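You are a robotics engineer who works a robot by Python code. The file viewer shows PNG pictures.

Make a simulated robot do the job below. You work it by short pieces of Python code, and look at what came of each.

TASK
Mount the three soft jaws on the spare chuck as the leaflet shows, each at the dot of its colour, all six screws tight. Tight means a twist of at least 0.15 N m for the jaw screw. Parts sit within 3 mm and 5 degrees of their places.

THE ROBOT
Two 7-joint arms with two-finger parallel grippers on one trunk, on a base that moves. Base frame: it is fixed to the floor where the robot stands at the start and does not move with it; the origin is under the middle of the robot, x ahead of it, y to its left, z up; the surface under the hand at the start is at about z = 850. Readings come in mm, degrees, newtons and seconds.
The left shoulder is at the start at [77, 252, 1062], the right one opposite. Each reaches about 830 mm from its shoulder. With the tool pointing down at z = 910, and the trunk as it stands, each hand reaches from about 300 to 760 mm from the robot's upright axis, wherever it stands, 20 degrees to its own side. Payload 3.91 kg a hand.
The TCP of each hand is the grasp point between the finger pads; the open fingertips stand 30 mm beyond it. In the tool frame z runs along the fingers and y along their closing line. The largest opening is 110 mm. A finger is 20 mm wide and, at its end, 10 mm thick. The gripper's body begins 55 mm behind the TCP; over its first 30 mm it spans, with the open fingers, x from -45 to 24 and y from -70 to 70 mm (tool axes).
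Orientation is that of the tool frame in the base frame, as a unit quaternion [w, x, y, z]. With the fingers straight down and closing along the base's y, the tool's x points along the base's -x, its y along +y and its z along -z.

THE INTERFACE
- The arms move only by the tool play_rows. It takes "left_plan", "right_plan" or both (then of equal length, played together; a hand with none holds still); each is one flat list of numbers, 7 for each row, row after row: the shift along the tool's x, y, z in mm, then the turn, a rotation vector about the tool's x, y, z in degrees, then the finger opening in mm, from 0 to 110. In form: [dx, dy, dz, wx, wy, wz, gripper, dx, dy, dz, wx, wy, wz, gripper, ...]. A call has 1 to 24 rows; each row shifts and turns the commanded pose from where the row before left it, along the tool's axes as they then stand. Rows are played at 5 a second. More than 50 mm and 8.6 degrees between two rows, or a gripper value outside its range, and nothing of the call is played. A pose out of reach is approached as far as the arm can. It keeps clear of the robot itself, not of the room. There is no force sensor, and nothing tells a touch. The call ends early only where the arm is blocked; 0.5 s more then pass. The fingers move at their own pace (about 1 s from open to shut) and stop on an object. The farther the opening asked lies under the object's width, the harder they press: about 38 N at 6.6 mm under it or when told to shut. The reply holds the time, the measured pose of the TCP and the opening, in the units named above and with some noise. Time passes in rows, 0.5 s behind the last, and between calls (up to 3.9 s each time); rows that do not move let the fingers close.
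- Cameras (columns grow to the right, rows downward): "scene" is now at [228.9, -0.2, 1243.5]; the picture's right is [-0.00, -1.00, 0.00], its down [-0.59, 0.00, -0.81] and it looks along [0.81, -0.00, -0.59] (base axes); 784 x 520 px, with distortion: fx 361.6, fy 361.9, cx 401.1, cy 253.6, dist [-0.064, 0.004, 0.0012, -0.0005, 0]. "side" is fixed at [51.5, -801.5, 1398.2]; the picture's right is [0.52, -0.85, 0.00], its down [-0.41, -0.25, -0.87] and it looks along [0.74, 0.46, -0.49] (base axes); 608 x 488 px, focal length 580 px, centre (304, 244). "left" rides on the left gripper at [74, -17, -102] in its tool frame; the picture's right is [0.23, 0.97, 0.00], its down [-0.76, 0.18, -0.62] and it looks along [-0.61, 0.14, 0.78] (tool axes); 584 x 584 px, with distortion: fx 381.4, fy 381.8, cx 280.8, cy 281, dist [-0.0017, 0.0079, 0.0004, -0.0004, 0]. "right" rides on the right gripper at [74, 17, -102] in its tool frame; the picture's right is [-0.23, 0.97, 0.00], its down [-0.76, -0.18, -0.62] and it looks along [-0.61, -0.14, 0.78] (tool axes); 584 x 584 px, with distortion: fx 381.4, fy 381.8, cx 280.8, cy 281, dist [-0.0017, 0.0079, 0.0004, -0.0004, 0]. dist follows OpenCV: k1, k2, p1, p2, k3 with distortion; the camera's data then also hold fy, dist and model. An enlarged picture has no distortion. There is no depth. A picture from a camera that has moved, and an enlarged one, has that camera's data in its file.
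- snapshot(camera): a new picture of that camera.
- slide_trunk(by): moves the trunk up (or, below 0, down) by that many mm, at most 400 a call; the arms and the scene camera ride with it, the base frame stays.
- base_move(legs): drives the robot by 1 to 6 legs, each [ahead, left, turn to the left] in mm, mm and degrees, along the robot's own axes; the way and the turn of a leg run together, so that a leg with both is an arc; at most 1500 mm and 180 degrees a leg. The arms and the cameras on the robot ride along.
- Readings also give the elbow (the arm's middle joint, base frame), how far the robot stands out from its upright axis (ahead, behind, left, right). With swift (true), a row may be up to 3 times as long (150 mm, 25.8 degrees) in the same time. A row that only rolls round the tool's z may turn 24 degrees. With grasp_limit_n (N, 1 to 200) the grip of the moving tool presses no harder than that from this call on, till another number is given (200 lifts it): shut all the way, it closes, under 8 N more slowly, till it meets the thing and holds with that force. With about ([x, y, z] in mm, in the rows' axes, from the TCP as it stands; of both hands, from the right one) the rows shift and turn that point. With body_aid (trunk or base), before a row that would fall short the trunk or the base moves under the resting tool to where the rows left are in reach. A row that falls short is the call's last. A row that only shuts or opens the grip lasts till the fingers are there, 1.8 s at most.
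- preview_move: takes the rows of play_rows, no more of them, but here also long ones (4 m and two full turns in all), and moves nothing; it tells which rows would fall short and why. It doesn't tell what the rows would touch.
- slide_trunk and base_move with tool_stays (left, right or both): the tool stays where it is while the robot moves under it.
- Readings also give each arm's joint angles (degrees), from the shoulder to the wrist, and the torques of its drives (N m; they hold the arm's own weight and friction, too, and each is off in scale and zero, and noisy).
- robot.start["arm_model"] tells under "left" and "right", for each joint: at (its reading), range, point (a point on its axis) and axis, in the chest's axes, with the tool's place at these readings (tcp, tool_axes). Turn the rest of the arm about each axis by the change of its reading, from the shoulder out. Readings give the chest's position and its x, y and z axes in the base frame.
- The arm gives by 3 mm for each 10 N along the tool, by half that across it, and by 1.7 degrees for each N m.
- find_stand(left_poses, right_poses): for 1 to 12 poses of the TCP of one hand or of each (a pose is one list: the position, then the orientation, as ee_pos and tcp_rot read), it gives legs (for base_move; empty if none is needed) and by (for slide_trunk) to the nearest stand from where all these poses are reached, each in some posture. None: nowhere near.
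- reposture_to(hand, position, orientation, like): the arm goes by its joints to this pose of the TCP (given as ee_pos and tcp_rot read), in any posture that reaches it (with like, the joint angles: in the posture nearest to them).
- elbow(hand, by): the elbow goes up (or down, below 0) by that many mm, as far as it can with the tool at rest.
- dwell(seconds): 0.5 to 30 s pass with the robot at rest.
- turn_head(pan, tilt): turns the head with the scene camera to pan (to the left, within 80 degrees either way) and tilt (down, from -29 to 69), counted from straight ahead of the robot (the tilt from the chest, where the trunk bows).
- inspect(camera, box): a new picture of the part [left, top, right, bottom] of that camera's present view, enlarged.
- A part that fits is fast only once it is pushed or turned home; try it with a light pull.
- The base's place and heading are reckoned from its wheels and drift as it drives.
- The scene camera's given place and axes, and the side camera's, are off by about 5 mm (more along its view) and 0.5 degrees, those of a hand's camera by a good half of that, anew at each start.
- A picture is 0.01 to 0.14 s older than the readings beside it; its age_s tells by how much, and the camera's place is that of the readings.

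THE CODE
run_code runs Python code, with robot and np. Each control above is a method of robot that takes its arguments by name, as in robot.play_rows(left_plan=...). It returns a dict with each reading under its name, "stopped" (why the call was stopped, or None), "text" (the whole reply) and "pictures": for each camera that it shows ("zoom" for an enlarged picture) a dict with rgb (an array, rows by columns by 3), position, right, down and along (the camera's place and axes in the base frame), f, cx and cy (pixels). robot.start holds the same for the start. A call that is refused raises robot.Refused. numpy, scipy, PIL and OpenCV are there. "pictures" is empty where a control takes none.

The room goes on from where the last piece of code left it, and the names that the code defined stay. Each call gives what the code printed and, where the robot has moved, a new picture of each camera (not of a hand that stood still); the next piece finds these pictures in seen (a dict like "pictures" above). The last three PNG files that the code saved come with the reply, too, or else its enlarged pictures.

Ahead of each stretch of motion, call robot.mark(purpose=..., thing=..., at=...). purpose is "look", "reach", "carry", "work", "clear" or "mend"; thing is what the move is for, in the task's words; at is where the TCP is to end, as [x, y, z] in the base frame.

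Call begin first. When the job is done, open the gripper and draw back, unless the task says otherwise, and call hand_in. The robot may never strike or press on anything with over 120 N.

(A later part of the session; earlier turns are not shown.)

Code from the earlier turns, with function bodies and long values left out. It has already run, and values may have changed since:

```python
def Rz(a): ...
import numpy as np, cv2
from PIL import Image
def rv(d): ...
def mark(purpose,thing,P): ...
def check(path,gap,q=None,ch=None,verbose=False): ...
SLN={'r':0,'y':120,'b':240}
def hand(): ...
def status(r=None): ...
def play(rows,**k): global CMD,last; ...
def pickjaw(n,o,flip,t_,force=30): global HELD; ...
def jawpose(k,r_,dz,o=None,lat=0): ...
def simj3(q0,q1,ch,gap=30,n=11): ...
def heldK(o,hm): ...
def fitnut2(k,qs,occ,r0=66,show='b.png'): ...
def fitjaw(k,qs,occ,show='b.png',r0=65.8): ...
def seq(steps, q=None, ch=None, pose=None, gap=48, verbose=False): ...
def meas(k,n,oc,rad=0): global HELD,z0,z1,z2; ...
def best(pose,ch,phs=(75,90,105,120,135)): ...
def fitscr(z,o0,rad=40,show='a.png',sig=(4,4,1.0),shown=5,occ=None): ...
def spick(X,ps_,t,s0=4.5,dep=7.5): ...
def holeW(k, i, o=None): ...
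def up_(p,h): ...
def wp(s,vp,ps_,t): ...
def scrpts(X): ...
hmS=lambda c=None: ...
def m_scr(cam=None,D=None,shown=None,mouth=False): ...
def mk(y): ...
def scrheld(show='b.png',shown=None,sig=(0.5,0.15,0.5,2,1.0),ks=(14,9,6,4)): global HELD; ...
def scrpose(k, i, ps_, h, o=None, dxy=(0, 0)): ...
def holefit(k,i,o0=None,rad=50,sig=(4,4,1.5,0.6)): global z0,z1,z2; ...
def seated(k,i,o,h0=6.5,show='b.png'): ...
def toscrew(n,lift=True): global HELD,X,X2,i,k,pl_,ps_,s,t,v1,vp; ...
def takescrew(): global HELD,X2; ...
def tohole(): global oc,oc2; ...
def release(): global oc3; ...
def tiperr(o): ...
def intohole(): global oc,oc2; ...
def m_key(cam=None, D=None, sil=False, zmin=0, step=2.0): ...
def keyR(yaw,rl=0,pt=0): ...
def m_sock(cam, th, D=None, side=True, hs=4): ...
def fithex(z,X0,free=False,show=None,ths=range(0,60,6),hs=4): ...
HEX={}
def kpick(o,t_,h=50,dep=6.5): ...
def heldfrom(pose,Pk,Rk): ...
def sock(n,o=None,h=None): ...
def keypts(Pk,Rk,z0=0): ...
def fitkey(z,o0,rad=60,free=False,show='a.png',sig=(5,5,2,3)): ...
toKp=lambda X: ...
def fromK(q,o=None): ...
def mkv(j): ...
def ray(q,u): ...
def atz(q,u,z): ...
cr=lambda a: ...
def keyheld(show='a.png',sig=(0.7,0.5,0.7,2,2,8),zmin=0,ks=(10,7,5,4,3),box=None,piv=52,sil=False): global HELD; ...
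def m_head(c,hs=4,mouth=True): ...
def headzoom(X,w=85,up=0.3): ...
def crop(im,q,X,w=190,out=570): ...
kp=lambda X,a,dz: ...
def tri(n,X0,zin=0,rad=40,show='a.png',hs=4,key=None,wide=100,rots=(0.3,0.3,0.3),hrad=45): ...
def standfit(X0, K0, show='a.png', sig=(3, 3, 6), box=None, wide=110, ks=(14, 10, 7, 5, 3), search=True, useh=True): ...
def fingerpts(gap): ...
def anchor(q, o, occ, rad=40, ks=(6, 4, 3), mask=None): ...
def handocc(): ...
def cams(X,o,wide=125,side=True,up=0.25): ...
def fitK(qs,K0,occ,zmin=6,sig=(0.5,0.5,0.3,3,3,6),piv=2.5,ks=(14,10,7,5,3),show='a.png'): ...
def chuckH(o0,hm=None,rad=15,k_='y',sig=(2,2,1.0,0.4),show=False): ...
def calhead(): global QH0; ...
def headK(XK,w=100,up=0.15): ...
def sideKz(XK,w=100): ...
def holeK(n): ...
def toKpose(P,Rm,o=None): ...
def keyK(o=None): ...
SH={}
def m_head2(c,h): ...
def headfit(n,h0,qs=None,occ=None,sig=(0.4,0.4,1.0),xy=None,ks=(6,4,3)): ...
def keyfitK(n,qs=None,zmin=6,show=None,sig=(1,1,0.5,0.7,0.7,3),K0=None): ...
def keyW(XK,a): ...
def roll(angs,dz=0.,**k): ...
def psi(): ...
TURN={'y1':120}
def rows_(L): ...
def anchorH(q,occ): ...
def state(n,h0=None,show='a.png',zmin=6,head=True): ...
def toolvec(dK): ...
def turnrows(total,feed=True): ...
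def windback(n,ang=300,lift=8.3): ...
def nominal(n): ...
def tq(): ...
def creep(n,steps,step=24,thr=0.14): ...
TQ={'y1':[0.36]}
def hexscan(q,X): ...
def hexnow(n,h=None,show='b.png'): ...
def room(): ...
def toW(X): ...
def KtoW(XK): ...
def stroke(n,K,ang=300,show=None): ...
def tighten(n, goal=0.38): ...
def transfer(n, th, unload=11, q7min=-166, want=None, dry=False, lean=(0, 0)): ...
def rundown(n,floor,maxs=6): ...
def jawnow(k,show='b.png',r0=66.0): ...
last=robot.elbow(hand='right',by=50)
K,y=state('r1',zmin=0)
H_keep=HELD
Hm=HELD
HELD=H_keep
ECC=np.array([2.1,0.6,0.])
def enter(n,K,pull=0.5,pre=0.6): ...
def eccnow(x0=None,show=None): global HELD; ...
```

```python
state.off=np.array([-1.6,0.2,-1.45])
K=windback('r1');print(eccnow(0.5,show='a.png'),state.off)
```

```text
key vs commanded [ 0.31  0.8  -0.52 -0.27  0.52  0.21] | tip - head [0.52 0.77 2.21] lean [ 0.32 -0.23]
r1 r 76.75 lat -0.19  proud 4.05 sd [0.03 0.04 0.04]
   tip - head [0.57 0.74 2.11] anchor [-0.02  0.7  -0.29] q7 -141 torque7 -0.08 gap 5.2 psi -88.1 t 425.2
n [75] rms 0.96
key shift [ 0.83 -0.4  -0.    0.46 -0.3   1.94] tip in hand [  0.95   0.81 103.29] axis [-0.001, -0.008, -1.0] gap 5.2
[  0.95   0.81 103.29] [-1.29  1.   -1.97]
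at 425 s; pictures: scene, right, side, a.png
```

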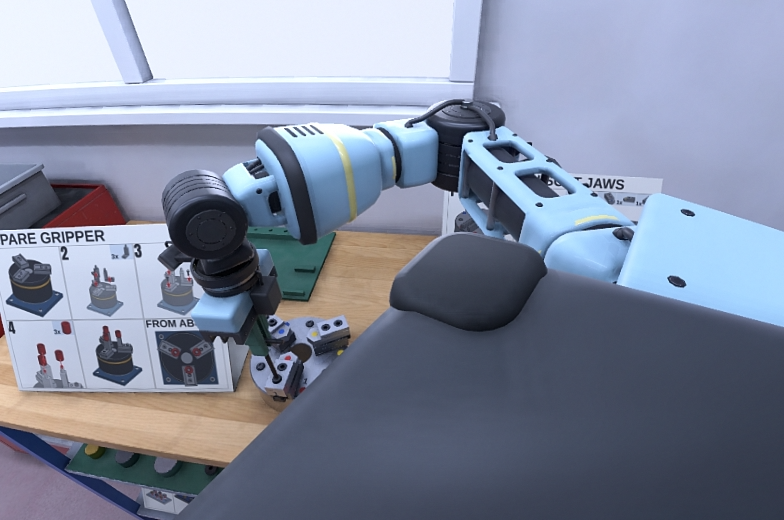

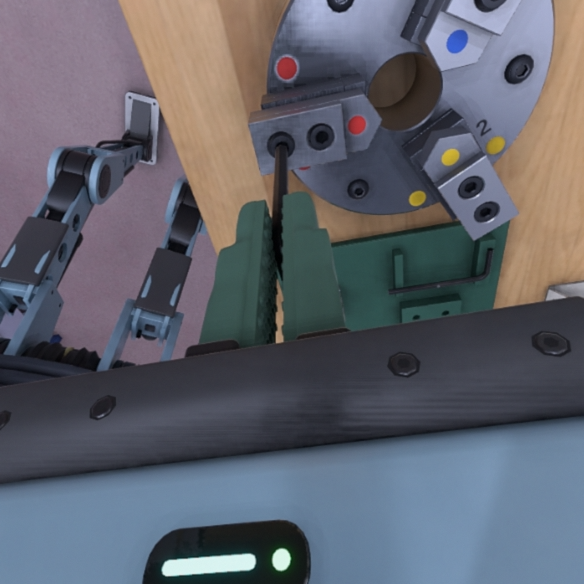

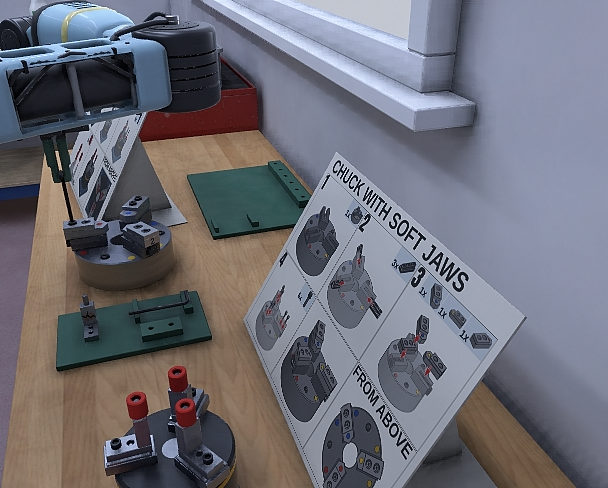

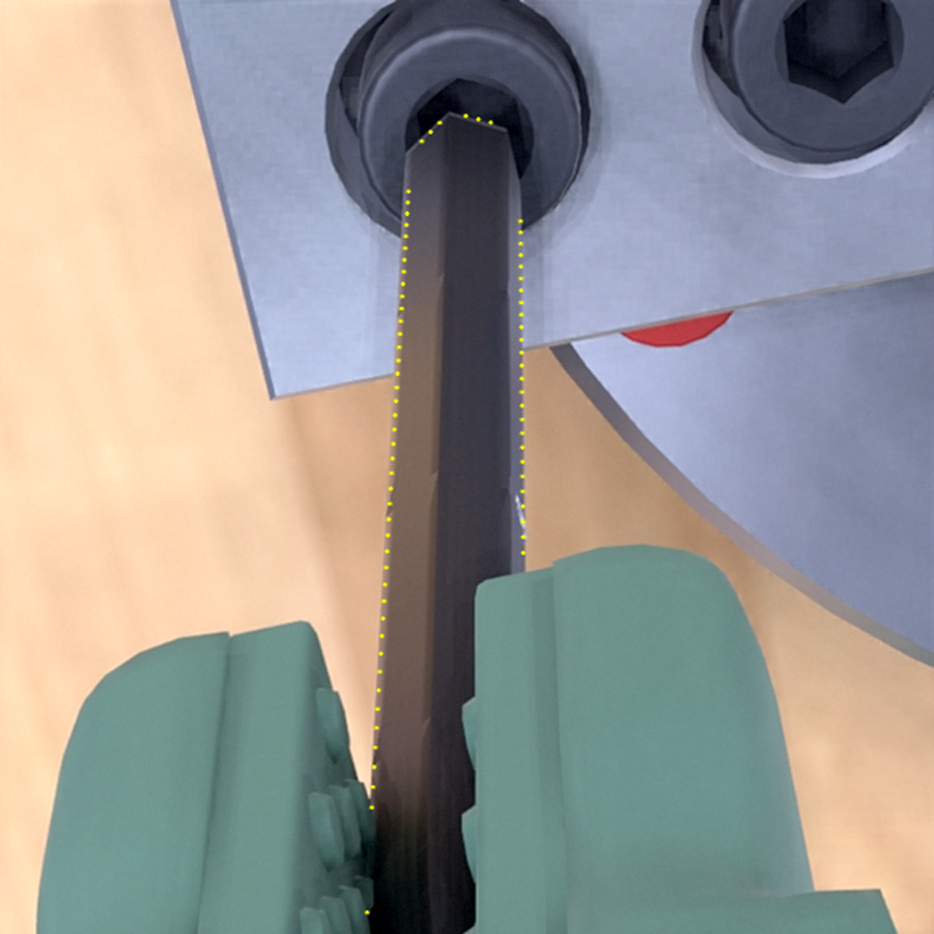

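```python
ECC=np.array([0.4,0.2,0.])
stroke('r1',K,300);ECC=np.zeros(3)
rundown('r1',0.19)
```

```text
key vs commanded [ 0.21 -0.01  1.29 -0.39 -0.17 -0.39] | tip - head [ 0.09 -0.26 -5.28] lean [-0.38 -0.1 ]
r1 r 76.71 lat -0.17  proud 2.99 sd [0.04 0.05 0.05]
   tip - head [ 0.13 -0.27 -4.22] anchor [ 0.04  0.11 -0.08] q7 165 torque7 -0.05 gap 5.2 psi -35.1 t 428.9
 == r1 turned 620 proud 2.99 start heights [5.06 5.15]
 left 805 by height 795
   tip - head [ 0.61 -0.9   3.12] anchor [ 0.22 -0.39  0.02] q7 -142 torque7 -0.02 gap 5.2 psi -88.1 t 432.5
   tip - head [ 0.01  0.07 -4.31] anchor [ 0.07  0.39 -0.22] q7 165 torque7 -0.03 gap 5.2 psi -35.1 t 436.4
 == r1 turned 920 proud 1.90 start heights [5.06 5.15 5.09]
 left 505 by height 494
   tip - head [-0.71  1.25  2.16] anchor [-0.06  0.71 -0.27] q7 -142 torque7 -0.02 gap 5.2 psi -88.1 t 440.0
   tip - head [ 0.14 -0.22 -4.4 ] anchor [ 0.02  0.4  -0.19] q7 165 torque7 -0.1 gap 5.2 psi -35.1 t 443.7
 == r1 turned 1220 proud 1.06 start heights [5.06 5.15 5.09 5.29]
 left 205 by height 208
   tip - head [ 0.59 -0.06  2.53] anchor [-0.05  0.68 -0.26] q7 -141 torque7 -0.02 gap 5.2 psi -88.1 t 447.4
  turned 1417 torque7 -0.02 gap 5.2
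  turned 1439 torque7 0.12 gap 5.2 read-cmd turn [ 0.2 -0.2  0.4]
  turned 1461 torque7 0.44 gap 5.4 read-cmd turn [-0.2 -0.3  0.8]
key vs commanded [ 0.03 -0.24  1.22 -0.36  0.17  2.48] | tip - head [ 0.1  -0.17 -5.07] lean [-0.02 -0.14]
r1 r 76.77 lat -0.07  proud 0.33 sd [0.06 0.06 0.06]
   tip - head [ 0.02 -0.2  -4.32] anchor [-0.02  0.35 -0.14] q7 106 torque7 0.44 gap 5.4 psi 23.9 t 451.7
r1 done: 1461 [0.44]
t 451.7 tip [ 459.7  380.3 1020.5] ytr [23.9 -0.4 -0.4] gap 5.4 q [95, 45, -86, 115, 87, -93, 106] phi 93 clr 174/146 read-cmd [-1.8 -3.4 -1.6] [-0.2 -0.3  0.8]
at 452 s; pictures: scene, right, side, a.png
```

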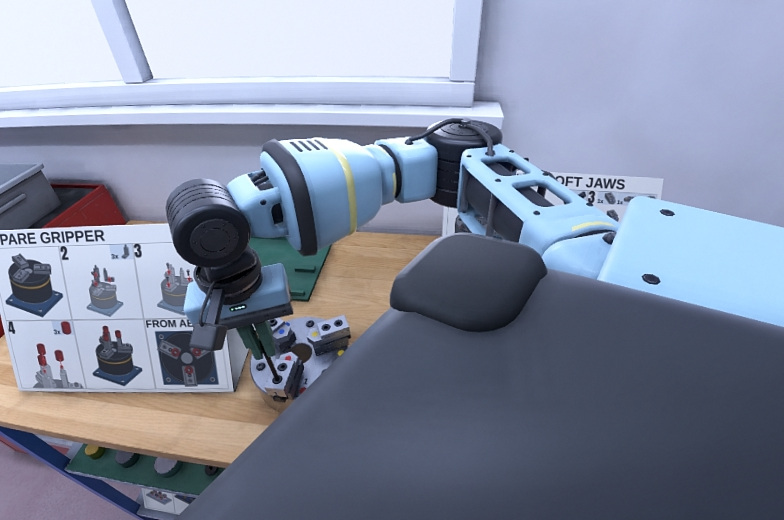

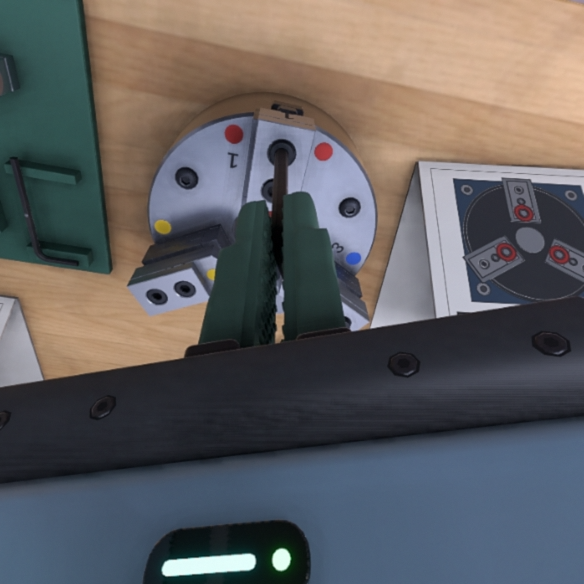

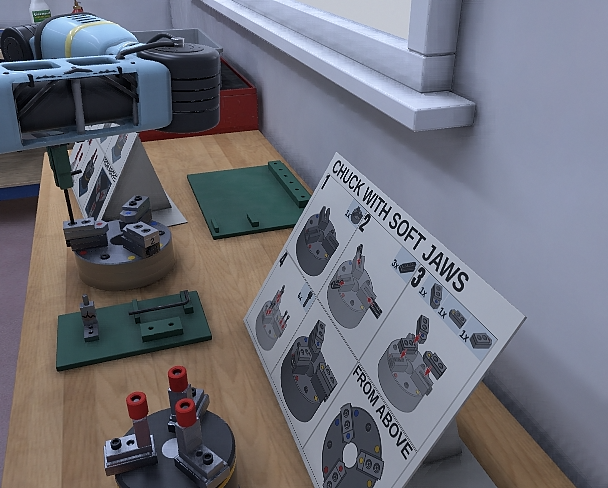

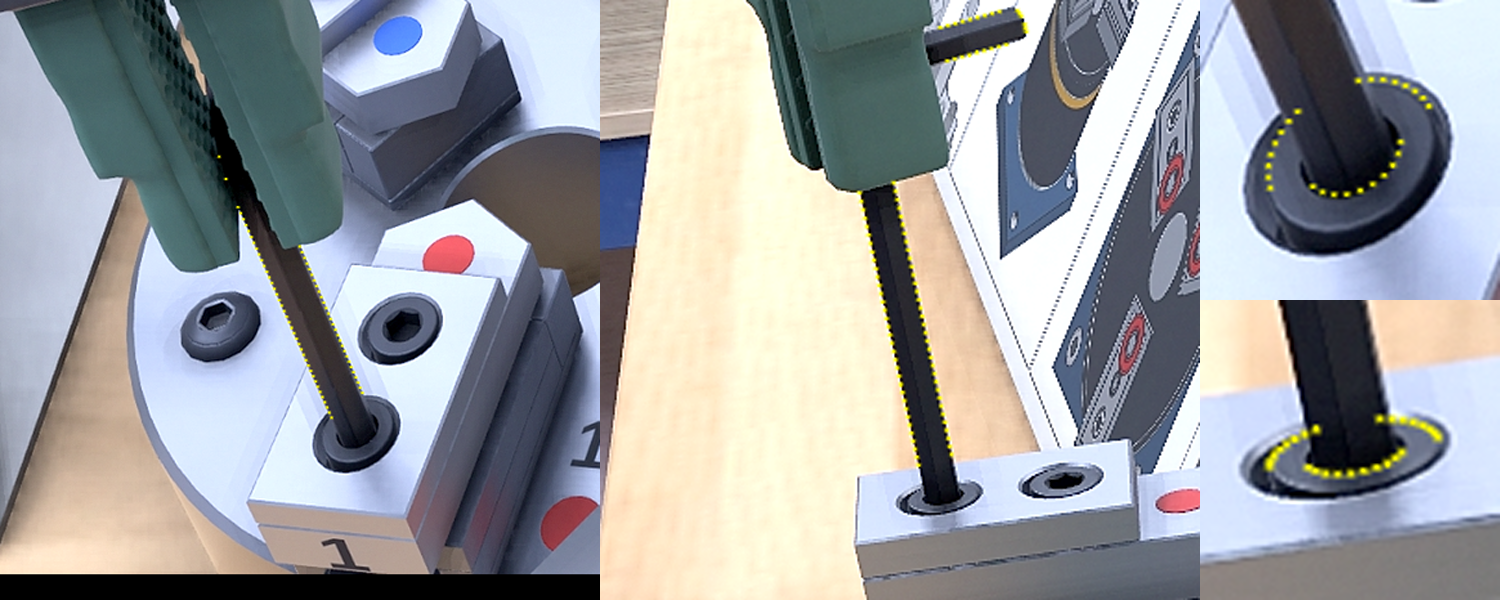

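```python
ims=[]
for n,h in (('r0',0.25),('b0',4.5),('b1',4.5),('y1',0.2),('y0',0.3)):
    HEX[n+'m']=hexnow(n,h=h,show=None);ims.append(hexnow.im)
print(HEX,SH)
Image.fromarray(np.vstack([np.hstack(ims[:2]),np.hstack(ims[2:4])])).save('b.png')
y=jawnow('r',show=None)
```

```text
r0 r 55.09 lat 0.27  proud 0.49 sd [0.06 0.06 0.08]
r0 hex corner at 27.4 (head cam, contrast 0.35), 18.1 (side cam, 0.17)
b0 r 54.92 lat 0.00  proud 4.62 sd [0.04 0.06 0.04]
b0 hex corner at 48.5 (head cam, contrast 0.28), 51.2 (side cam, 0.17)
b1 r 77.23 lat 0.07  proud 4.45 sd [0.04 0.2  0.09]
b1 hex corner at 24.1 (head cam, contrast 0.09), 48.3 (side cam, 0.16)
y1 r 76.50 lat 0.55  proud 0.21 sd [0.07 0.06 0.07]
y1 hex corner at 1.1 (head cam, contrast 0.14), 32.4 (side cam, 0.13)
y0 r 54.59 lat 0.64  proud 0.19 sd [0.06 0.06 0.06]
y0 hex corner at 15.6 (head cam, contrast 0.11), 32.3 (side cam, 0.18)
{'b1': np.float64(44.753220905777255), 'b0': np.float64(48.616883857507304), 'y0': np.float64(44.15088358142273), 'y1': np.float64(35.66698441308802), 'r1': np.float64(52.772304608121715), 'r0': np.float64(43.10682910931516), 'y0n': np.float64(42.62897076410775), 'r1n': np.float64(53.22501884172186), 'r0n': np.float64(43.377033050235326), 'b1n': np.float64(44.70002149196151), 'b0n': np.float64(48.200122577363146), 'r0m': np.float64(27.358983125599252), 'b0m': np.float64(48.49197617037552), 'b1m': np.float64(24.066352140960987), 'y1m': np.float64(1.0904035183583858), 'y0m': np.float64(15.626594389139143)} {'y1': array([-38.73,  65.98,  22.01]), 'y0': array([-27.85,  46.96,  21.99]), 'r1': array([76.77, -0.07, 22.13]), 'r0': array([55.09,  0.27, 22.29]), 'b1': array([-38.56, -66.92,  26.25]), 'b0': array([-27.46, -47.56,  26.42])}
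n [177, 177] rms 0.58
jaw r [66.76 -0.2   0.42 -0.24]
at 452 s; pictures: b.png
```

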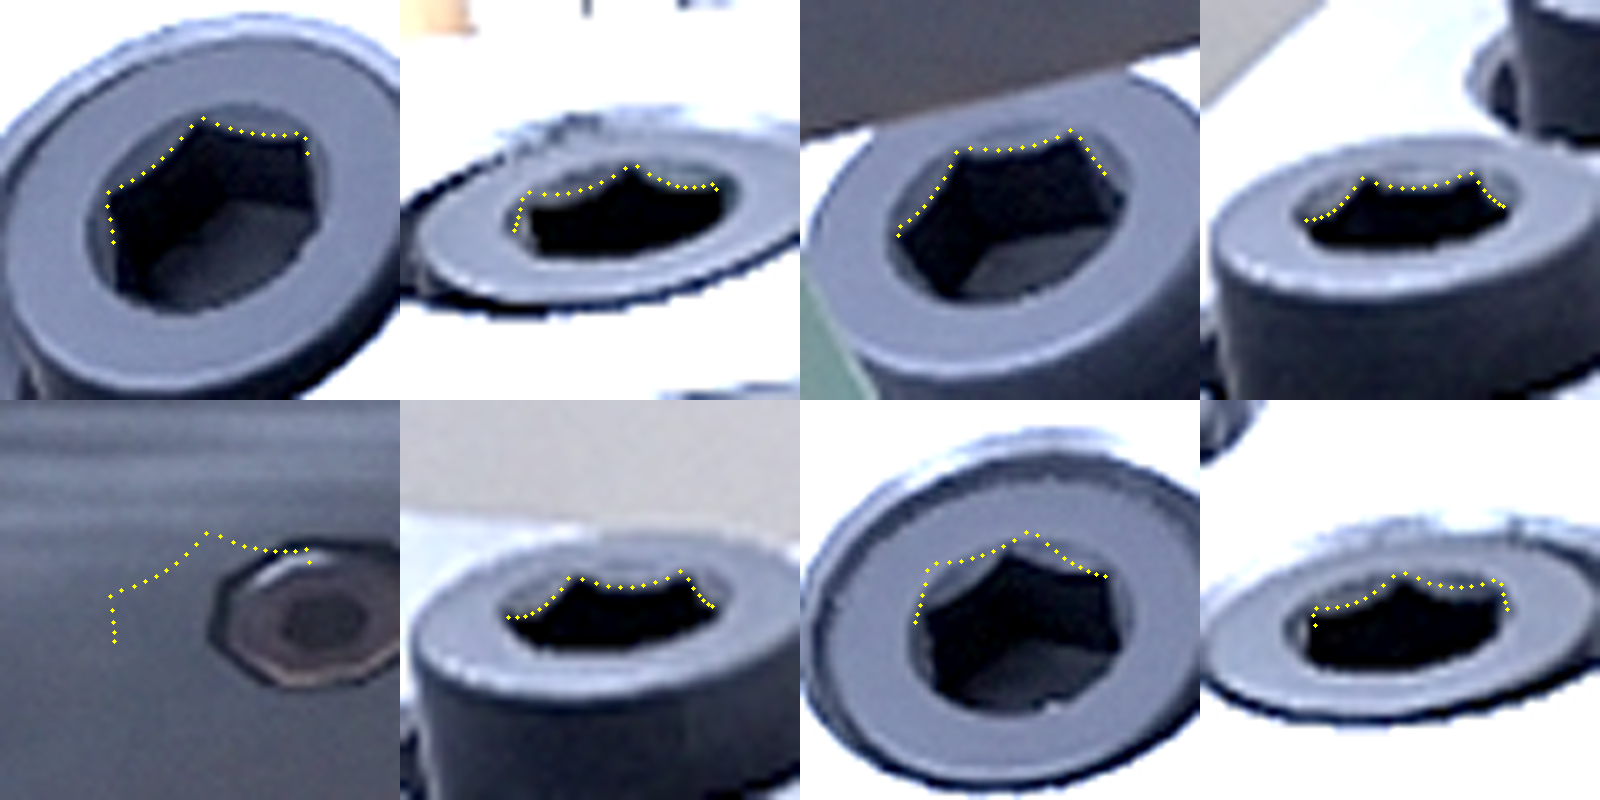

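```python
SH['y1']=np.array([-38.06,66.47,21.99]);SH['y0']=np.array([-27.44,47.57,22.1]);SH['r0']=np.array([54.92,0.14,22.06]);SH['b1']=np.array([-38.56,-66.66,26.31])
K=transfer('r0',27.4,want=70)
```

```text
plan: rows 6 margin 21 arm 173 hand 136 lowest 1098 tip 149 err -0.0 q end [96, 47, -85, 112, 88, -93, 99] phi 93
key vs commanded [ 0.24 -1.85  1.44 -0.84 -0.11  3.61] | tip - head [ 0.24 -1.85  4.44] lean [-0.31  0.32]
r0 r 54.87 lat 0.19  proud 0.26 sd [0.04 0.06 0.05]
   tip - head [ 0.3  -1.9   4.44] anchor [-0.02  0.6  -0.25] q7 98 torque7 -0.01 gap 5.2 psi 27.4 t 453.2
t 453.2 tip [ 481.6  380.5 1029. ] ytr [27.4 -0.4 -0.4] gap 5.2 q [96, 47, -85, 113, 88, -93, 98] phi 93 clr 172/136 read-cmd [-1.7 -3.3 -0.6] [0.3 0.2 0.5]
at 453 s; pictures: scene, right, side, a.png
```

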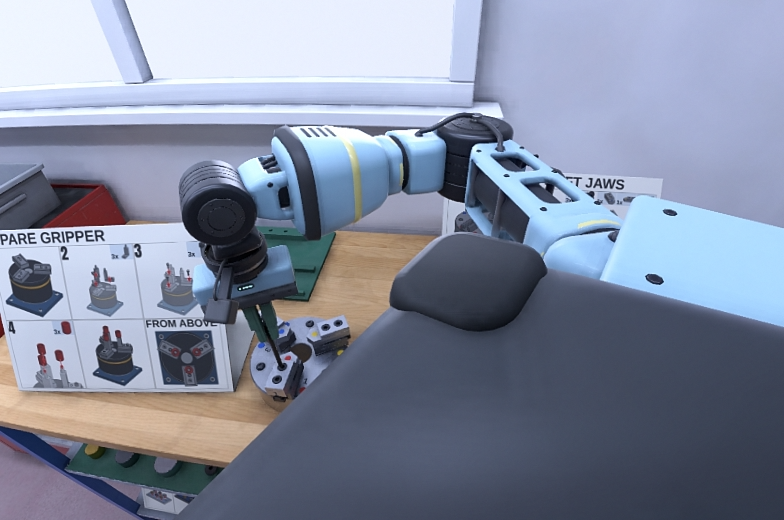

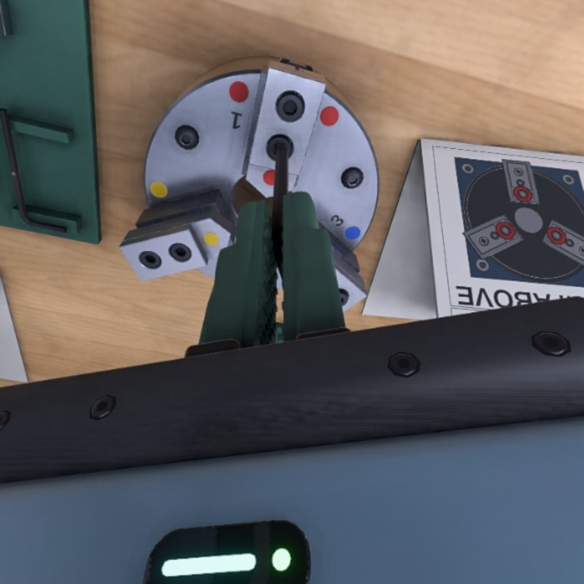

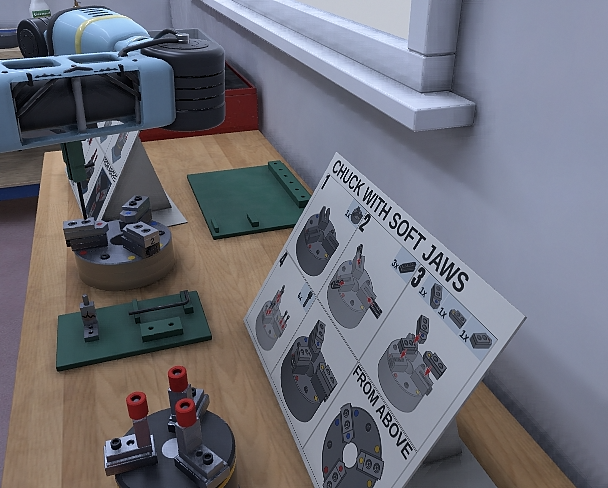

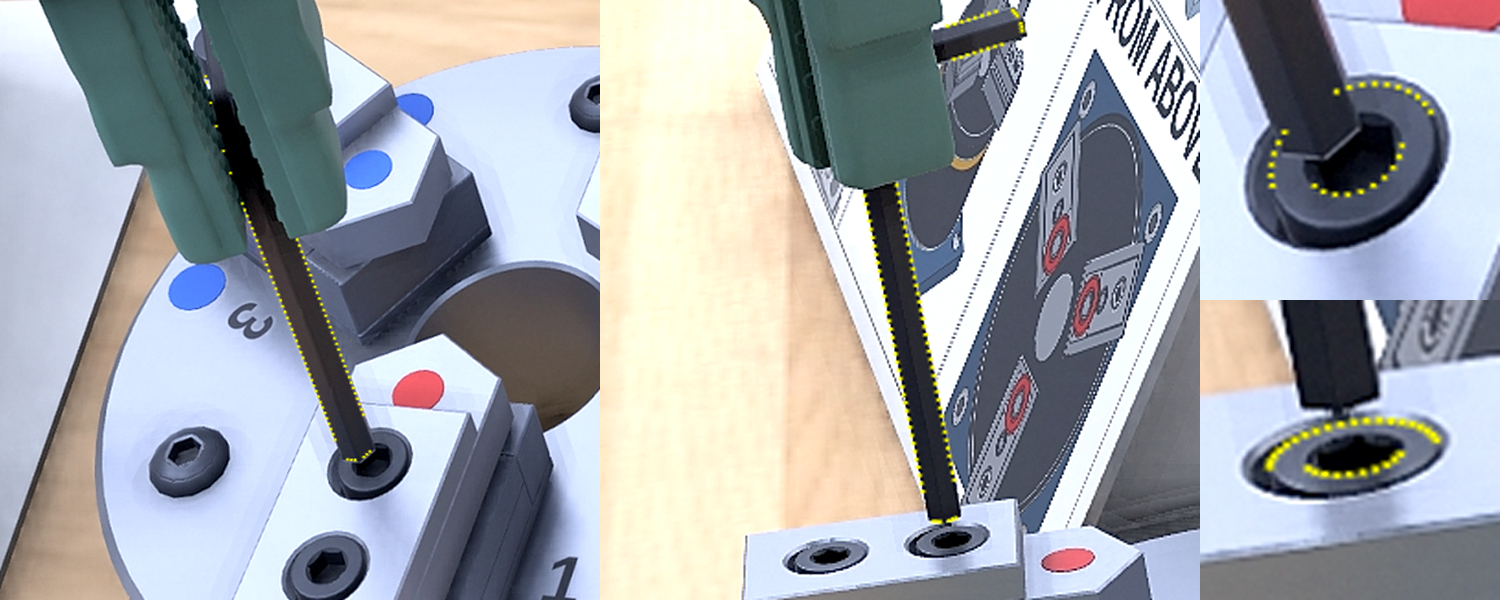

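```python
mark('work','jaw screw',hand()[0]-[0,0,10])
rows=enter('r0',K,pull=0)
ok=play(rows+[np.r_[0,0,0,0,0,10,0]]);print(ok,tq(),last['right_finger_gap'])
K,y=state('r0',0.25,head=False,show='a.png')
```

```text
True 0.32 5.2
key vs commanded [ 0.03 -0.08  1.09 -0.86  0.21  1.6 ] | tip - head [ 0.03 -0.08 -4.41] lean [0.01 0.36]
   tip - head [ 0.03 -0.08 -4.41] anchor [ 0.12  0.48 -0.29] q7 108 torque7 0.32 gap 5.2 psi 17.4 t 454.6
at 455 s; pictures: scene, right, side, a.png
```

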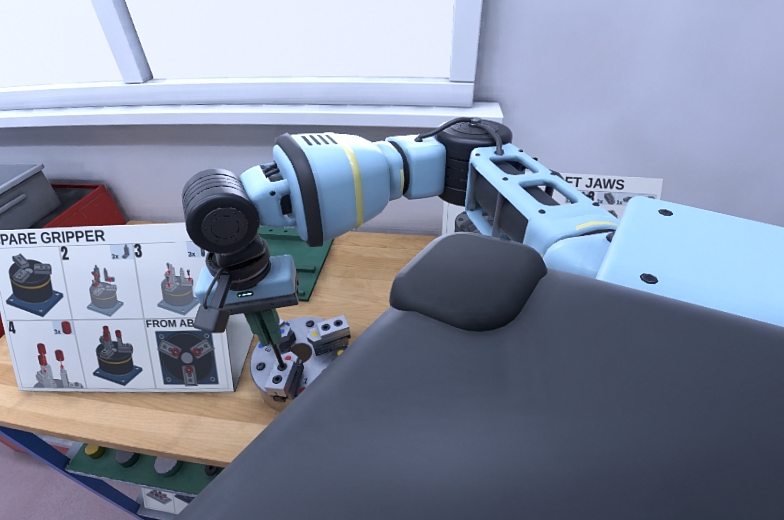

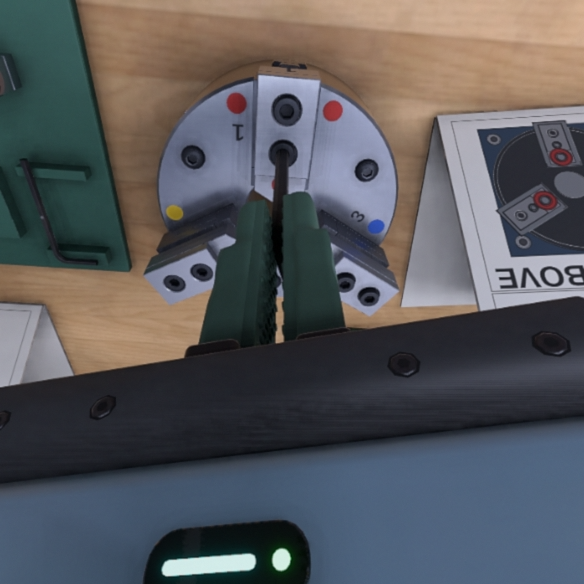

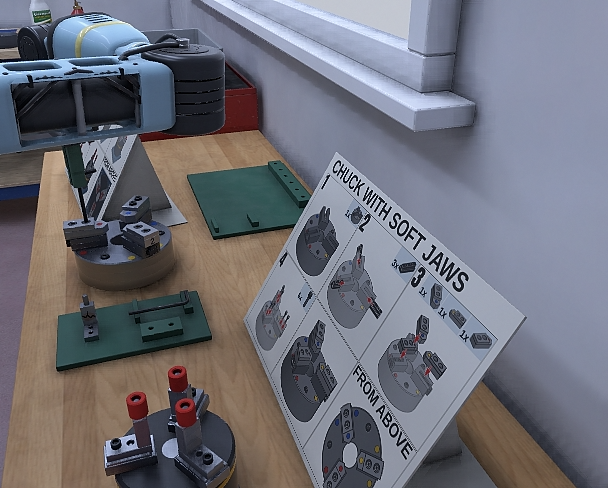

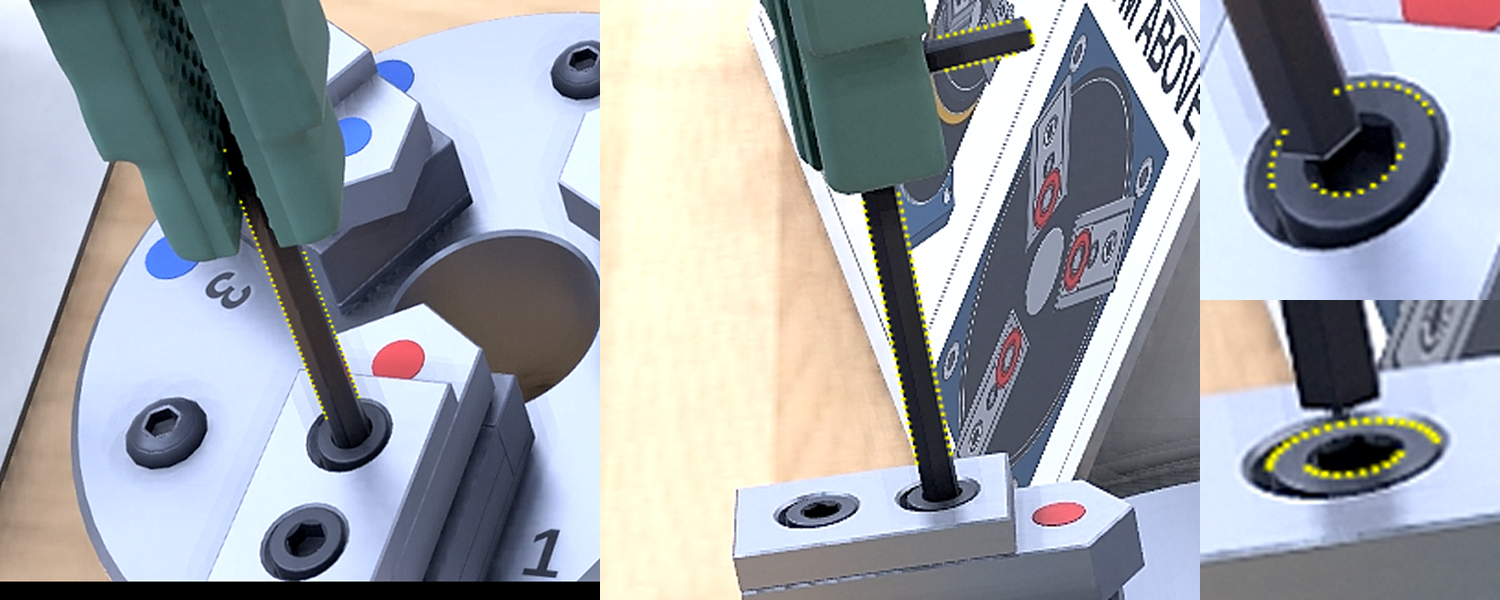

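```python
TQ['r0'].append(0.32);state.off=np.array([-1.3,0.0,-1.3])
K=transfer('b0',48.5)
```

```text
plan: rows 16 margin 21 arm 123 hand 41 lowest 1097 tip 80 err -0.0 q end [98, 44, -86, 92, 89, -93, -120] phi 92
key vs commanded [0.22 1.93 0.23 0.73 0.72 1.94] | tip - head [0.22 1.93 3.23] lean [ 0.55 -1.23]
b0 r 55.03 lat 0.05  proud 4.60 sd [0.04 0.04 0.05]
   tip - head [0.24 2.05 3.26] anchor [ 0.08 -0.14  0.01] q7 -119 torque7 -0.02 gap 5.2 psi -131.5 t 458.0
t 458.0 tip [ 562.7  428.  1032.3] ytr [-131.5    0.5    0.2] gap 5.2 q [98, 45, -86, 94, 89, -93, -119] phi 92 clr 124/41 read-cmd [-0.  -1.2 -1.1] [ 0.1 -0.2  0.2]
at 458 s; pictures: scene, right, side, a.png
```

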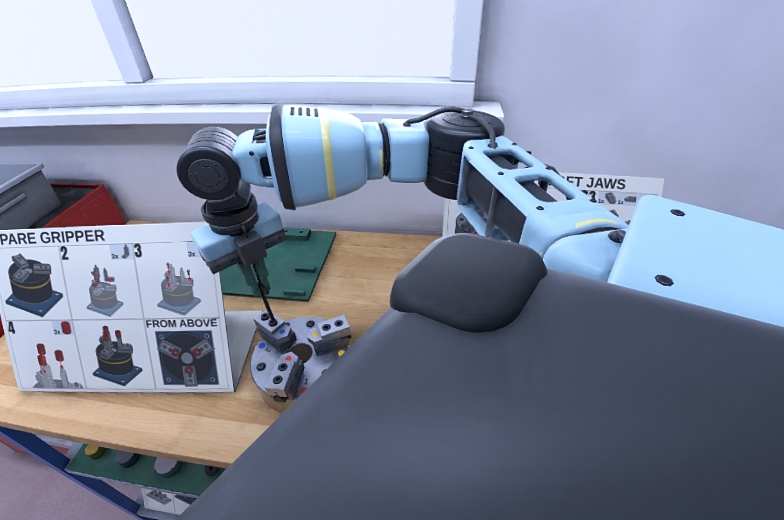

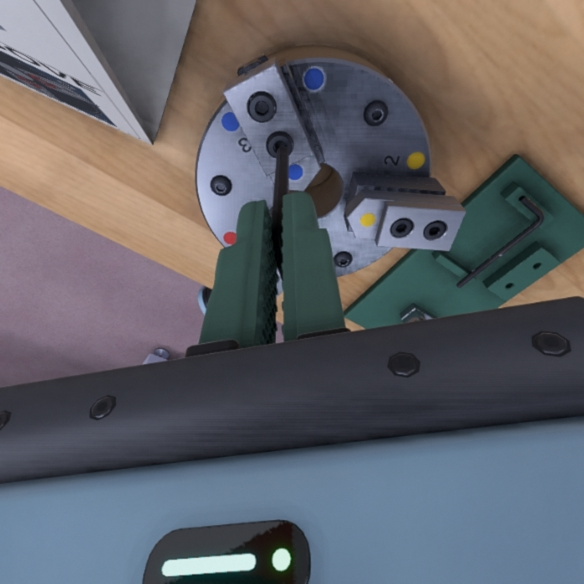

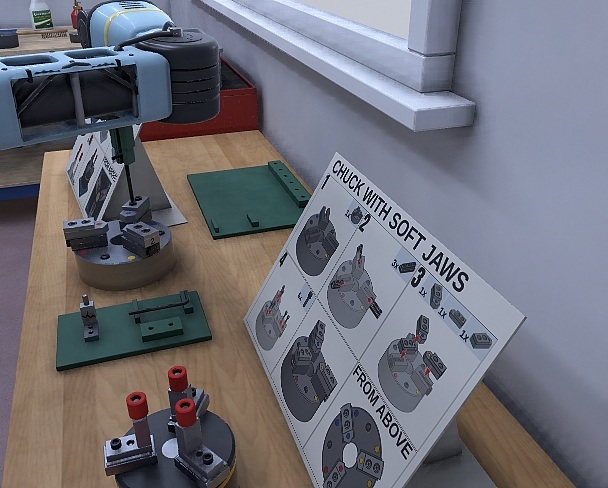

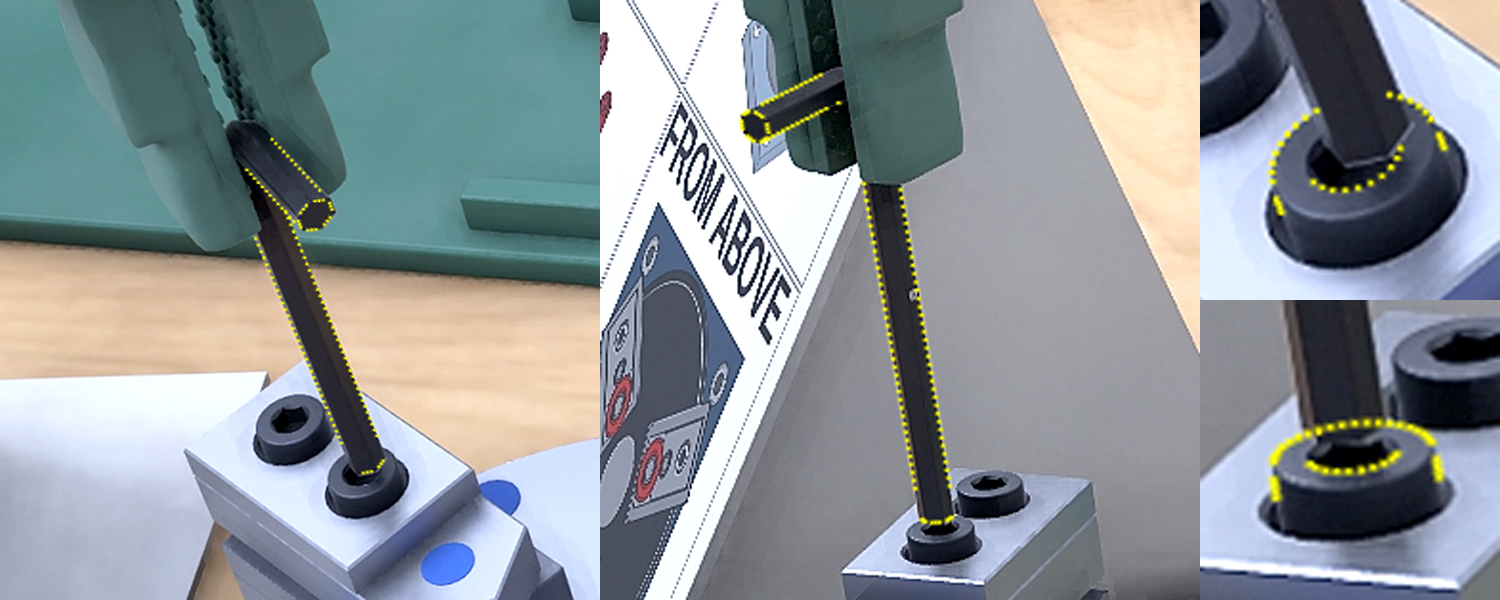

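```python
print(eccnow(0.0,show='a.png'),state.off)
print(heldfrom(toKpose(*hand()),K[0]-np.array([-1.3,0.0,-1.3]),K[1]))
P,Rm=hand();path=[(P,Rm@Rz(a)) for a in range(0,300,20)];check(path,6)
```

```text
n [74] rms 1.01
key shift [ 0.88 -0.43 -0.    0.68 -0.49  1.7 ] tip in hand [  0.26   1.08 103.29] axis [0.008, -0.012, -1.0] gap 5.2
[  0.26   1.08 103.29] [-1.08  1.93 -1.07]
(array([ -1.58,   1.14, 103.18]), array([[-1.  ,  0.03,  0.  ],
       [ 0.03,  1.  , -0.02],
       [-0.  , -0.02, -1.  ]]))
plan: rows 14 margin 11 arm 123 hand 43 lowest 1106 tip 80 err -0.0 q end [97, 45, -84, 93, 88, -94, 160] phi 94
at 458 s; pictures: a.png
```

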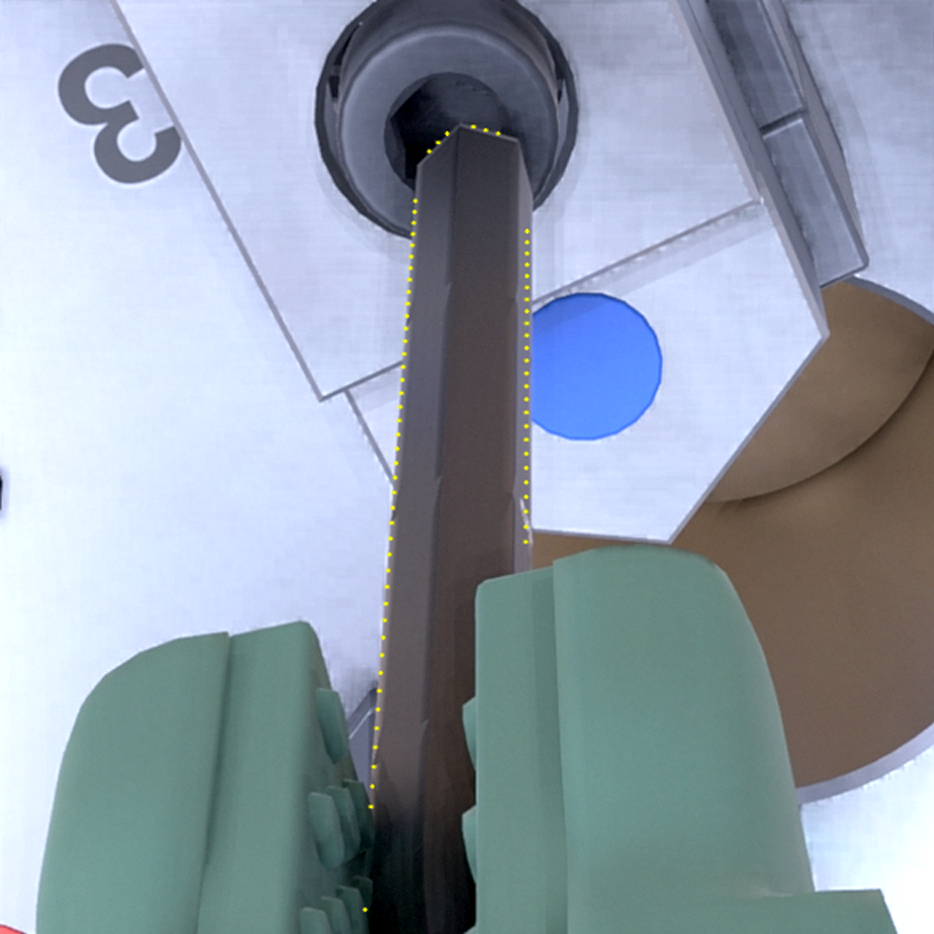

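```python
BIAS={'b0':-1.2}
def nominal(n): return Rz(SLN[n[0]])@[54.9+22*int(n[1])+BIAS.get(n,0),0.1,0]
ECC=np.array([-0.3,0.9,0.])
mark('work','jaw screw',hand()[0]-[0,0,9])
print(room());stroke('b0',K,room(),show='a.png');status()
```

```text
278
key vs commanded [ 0.38 -1.52  0.58 -0.4   0.4   1.56] | tip - head [ 0.28 -0.12 -5.9 ] lean [ 0.21 -0.1 ]
b0 r 54.77 lat 0.25  proud 3.54 sd [0.03 0.04 0.04]
   tip - head [-0.03 -0.25 -4.84] anchor [ 0.04  0.39 -0.2 ] q7 165 torque7 -0.04 gap 5.2 psi -56.5 t 461.6
 == b0 turned 278 proud 3.54 start heights [4.51]
t 461.6 tip [ 563.   428.6 1022.6] ytr [-56.5   0.3  -0.4] gap 5.2 q [94, 45, -83, 93, 86, -93, 165] phi 95 clr 117/39 read-cmd [-3.4 -0.7  0.7] [ 0.2  0.1 -0.1]
at 462 s; pictures: scene, right, side, a.png
```

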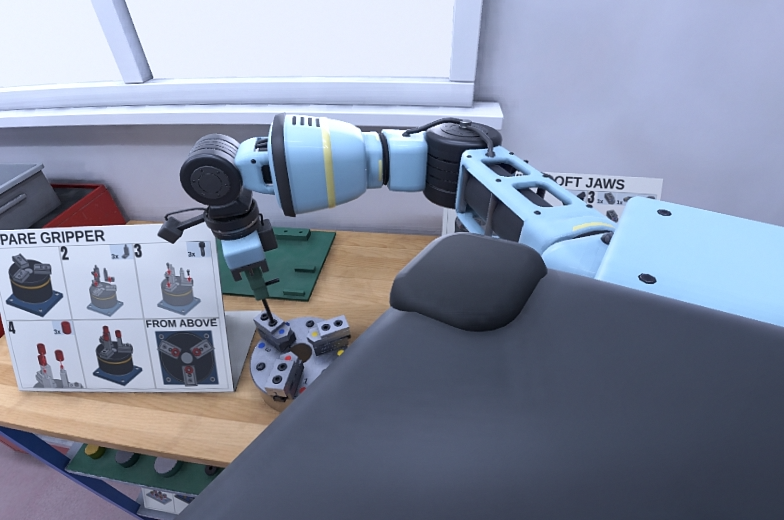

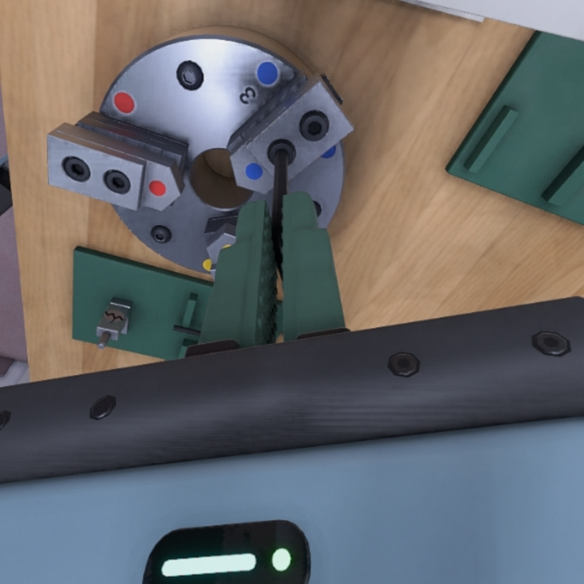

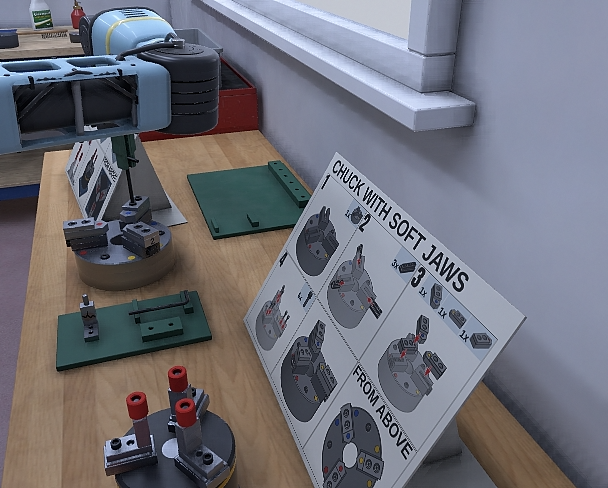

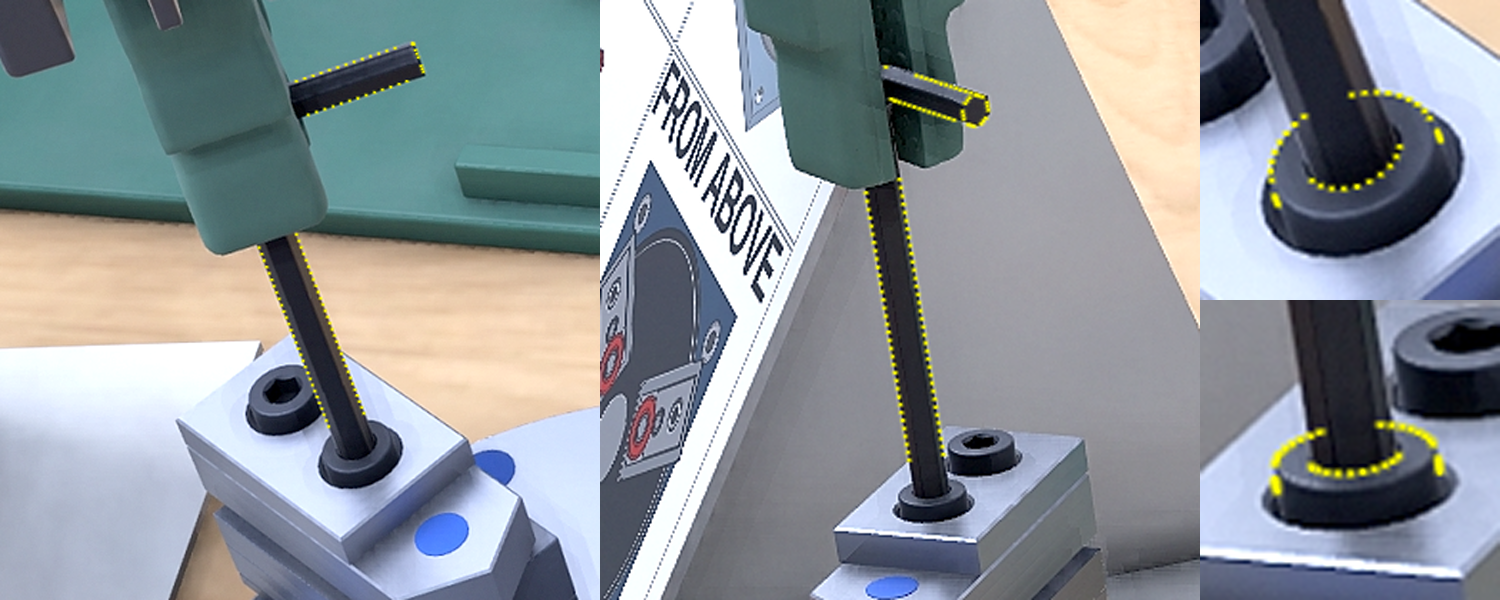

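```python
ECC=np.array([0.0,0.6,0.]);n='b0'
while 1425-TURN[n]>310:
    K=windback(n);stroke(n,K,300);assert tq()<0.12
K=windback(n);a=int(1425-TURN[n]-12)
ok=play(enter(n,K,pull=0.5)+turnrows(a+7));TURN[n]+=a;print(ok,TURN[n],tq());K,y=state(n,0.2);status()
```

```text
key vs commanded [ 0.54 -0.66 -0.21  0.48  0.45  1.31] | tip - head [0.1  0.54 2.66] lean [ 0.27 -0.98]
b0 r 55.08 lat 0.24  proud 3.61 sd [0.03 0.04 0.04]
   tip - head [0.26 0.81 2.59] anchor [ 0.03  0.03 -0.04] q7 -141 torque7 -0.08 gap 5.2 psi -109.5 t 465.1
key vs commanded [ 0.41 -0.89  0.57 -0.42  0.43  1.16] | tip - head [ 0.14 -0.04 -5.99] lean [ 0.24 -0.08]
b0 r 54.81 lat 0.29  proud 2.51 sd [0.03 0.05 0.04]
   tip - head [-0.04 -0.26 -4.89] anchor [-0.03  0.54 -0.21] q7 166 torque7 -0.02 gap 5.2 psi -56.5 t 469.1
 == b0 turned 578 proud 2.51 start heights [4.51 4.52]
key vs commanded [ 0.42 -0.4  -0.84  0.48 -0.    1.42] | tip - head [-0.06  0.17  2.  ] lean [-0.18 -0.98]
b0 r 54.88 lat -0.32  proud 2.59 sd [0.05 0.06 0.06]
   tip - head [ 0.51 -0.08  1.92] anchor [ 0.06 -0.08 -0.01] q7 -142 torque7 -0.12 gap 5.2 psi -109.5 t 472.8
key vs commanded [ 0.09 -0.79  0.76 -0.41  0.42  1.5 ] | tip - head [ 0.   -0.17 -5.81] lean [ 0.23 -0.09]
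b0 r 54.83 lat -0.39  proud 1.60 sd [0.05 0.06 0.05]
   tip - head [ 0.04 -0.25 -4.82] anchor [ 0.01  0.19 -0.09] q7 165 torque7 -0.04 gap 5.2 psi -56.5 t 476.5
 == b0 turned 878 proud 1.60 start heights [4.51 4.52 4.65]
key vs commanded [-0.15 -0.26  0.12  0.27  0.05  1.02] | tip - head [-0.23  0.21  2.84] lean [-0.14 -0.77]
b0 r 54.69 lat -0.42  proud 1.58 sd [0.05 0.06 0.06]
   tip - head [-0.27  0.08  2.86] anchor [ 0.    0.17 -0.08] q7 -142 torque7 -0.11 gap 5.2 psi -109.5 t 480.2
key vs commanded [ 0.1  -0.81  0.63 -0.61  0.22  1.59] | tip - head [ 0.01 -0.29 -5.93] lean [0.02 0.11]
b0 r 54.67 lat -0.36  proud 0.56 sd [0.05 0.05 0.05]
   tip - head [-0.05 -0.28 -4.91] anchor [ 0.08  0.09 -0.1 ] q7 165 torque7 -0.05 gap 5.2 psi -56.5 t 484.0
 == b0 turned 1178 proud 0.56 start heights [4.51 4.52 4.65 4.65]
key vs commanded [ 0.3   0.3  -0.53  0.2   0.21  1.25] | tip - head [0.13 0.75 2.22] lean [ 0.03 -0.7 ]
b0 r 54.67 lat -0.37  proud 0.57 sd [0.05 0.06 0.05]
   tip - head [0.13 0.75 2.21] anchor [ 0.02  0.05 -0.04] q7 -142 torque7 -0.02 gap 5.2 psi -109.5 t 487.6
True 1413 -0.11
key vs commanded [ 0.4  -0.92  1.44 -0.11 -0.07  0.25] | tip - head [ 0.29 -0.4  -4.9 ] lean [-0.27 -0.39]
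b0 r 54.86 lat -0.04  proud 0.38 sd [0.05 0.06 0.06]
   tip - head [ 0.09 -0.06 -4.71] anchor [ 0.08  0.16 -0.13] q7 100 torque7 -0.11 gap 5.2 psi 8.5 t 491.0
t 491.0 tip [ 564.4  428.  1020.2] ytr [ 8.5 -0.3 -0.5] gap 5.2 q [93, 45, -81, 93, 85, -94, 100] phi 96 clr 113/45 read-cmd [-3.4 -2.5 -0.7] [0.2 0.2 0.2]
at 491 s; pictures: scene, right, side, a.png
```

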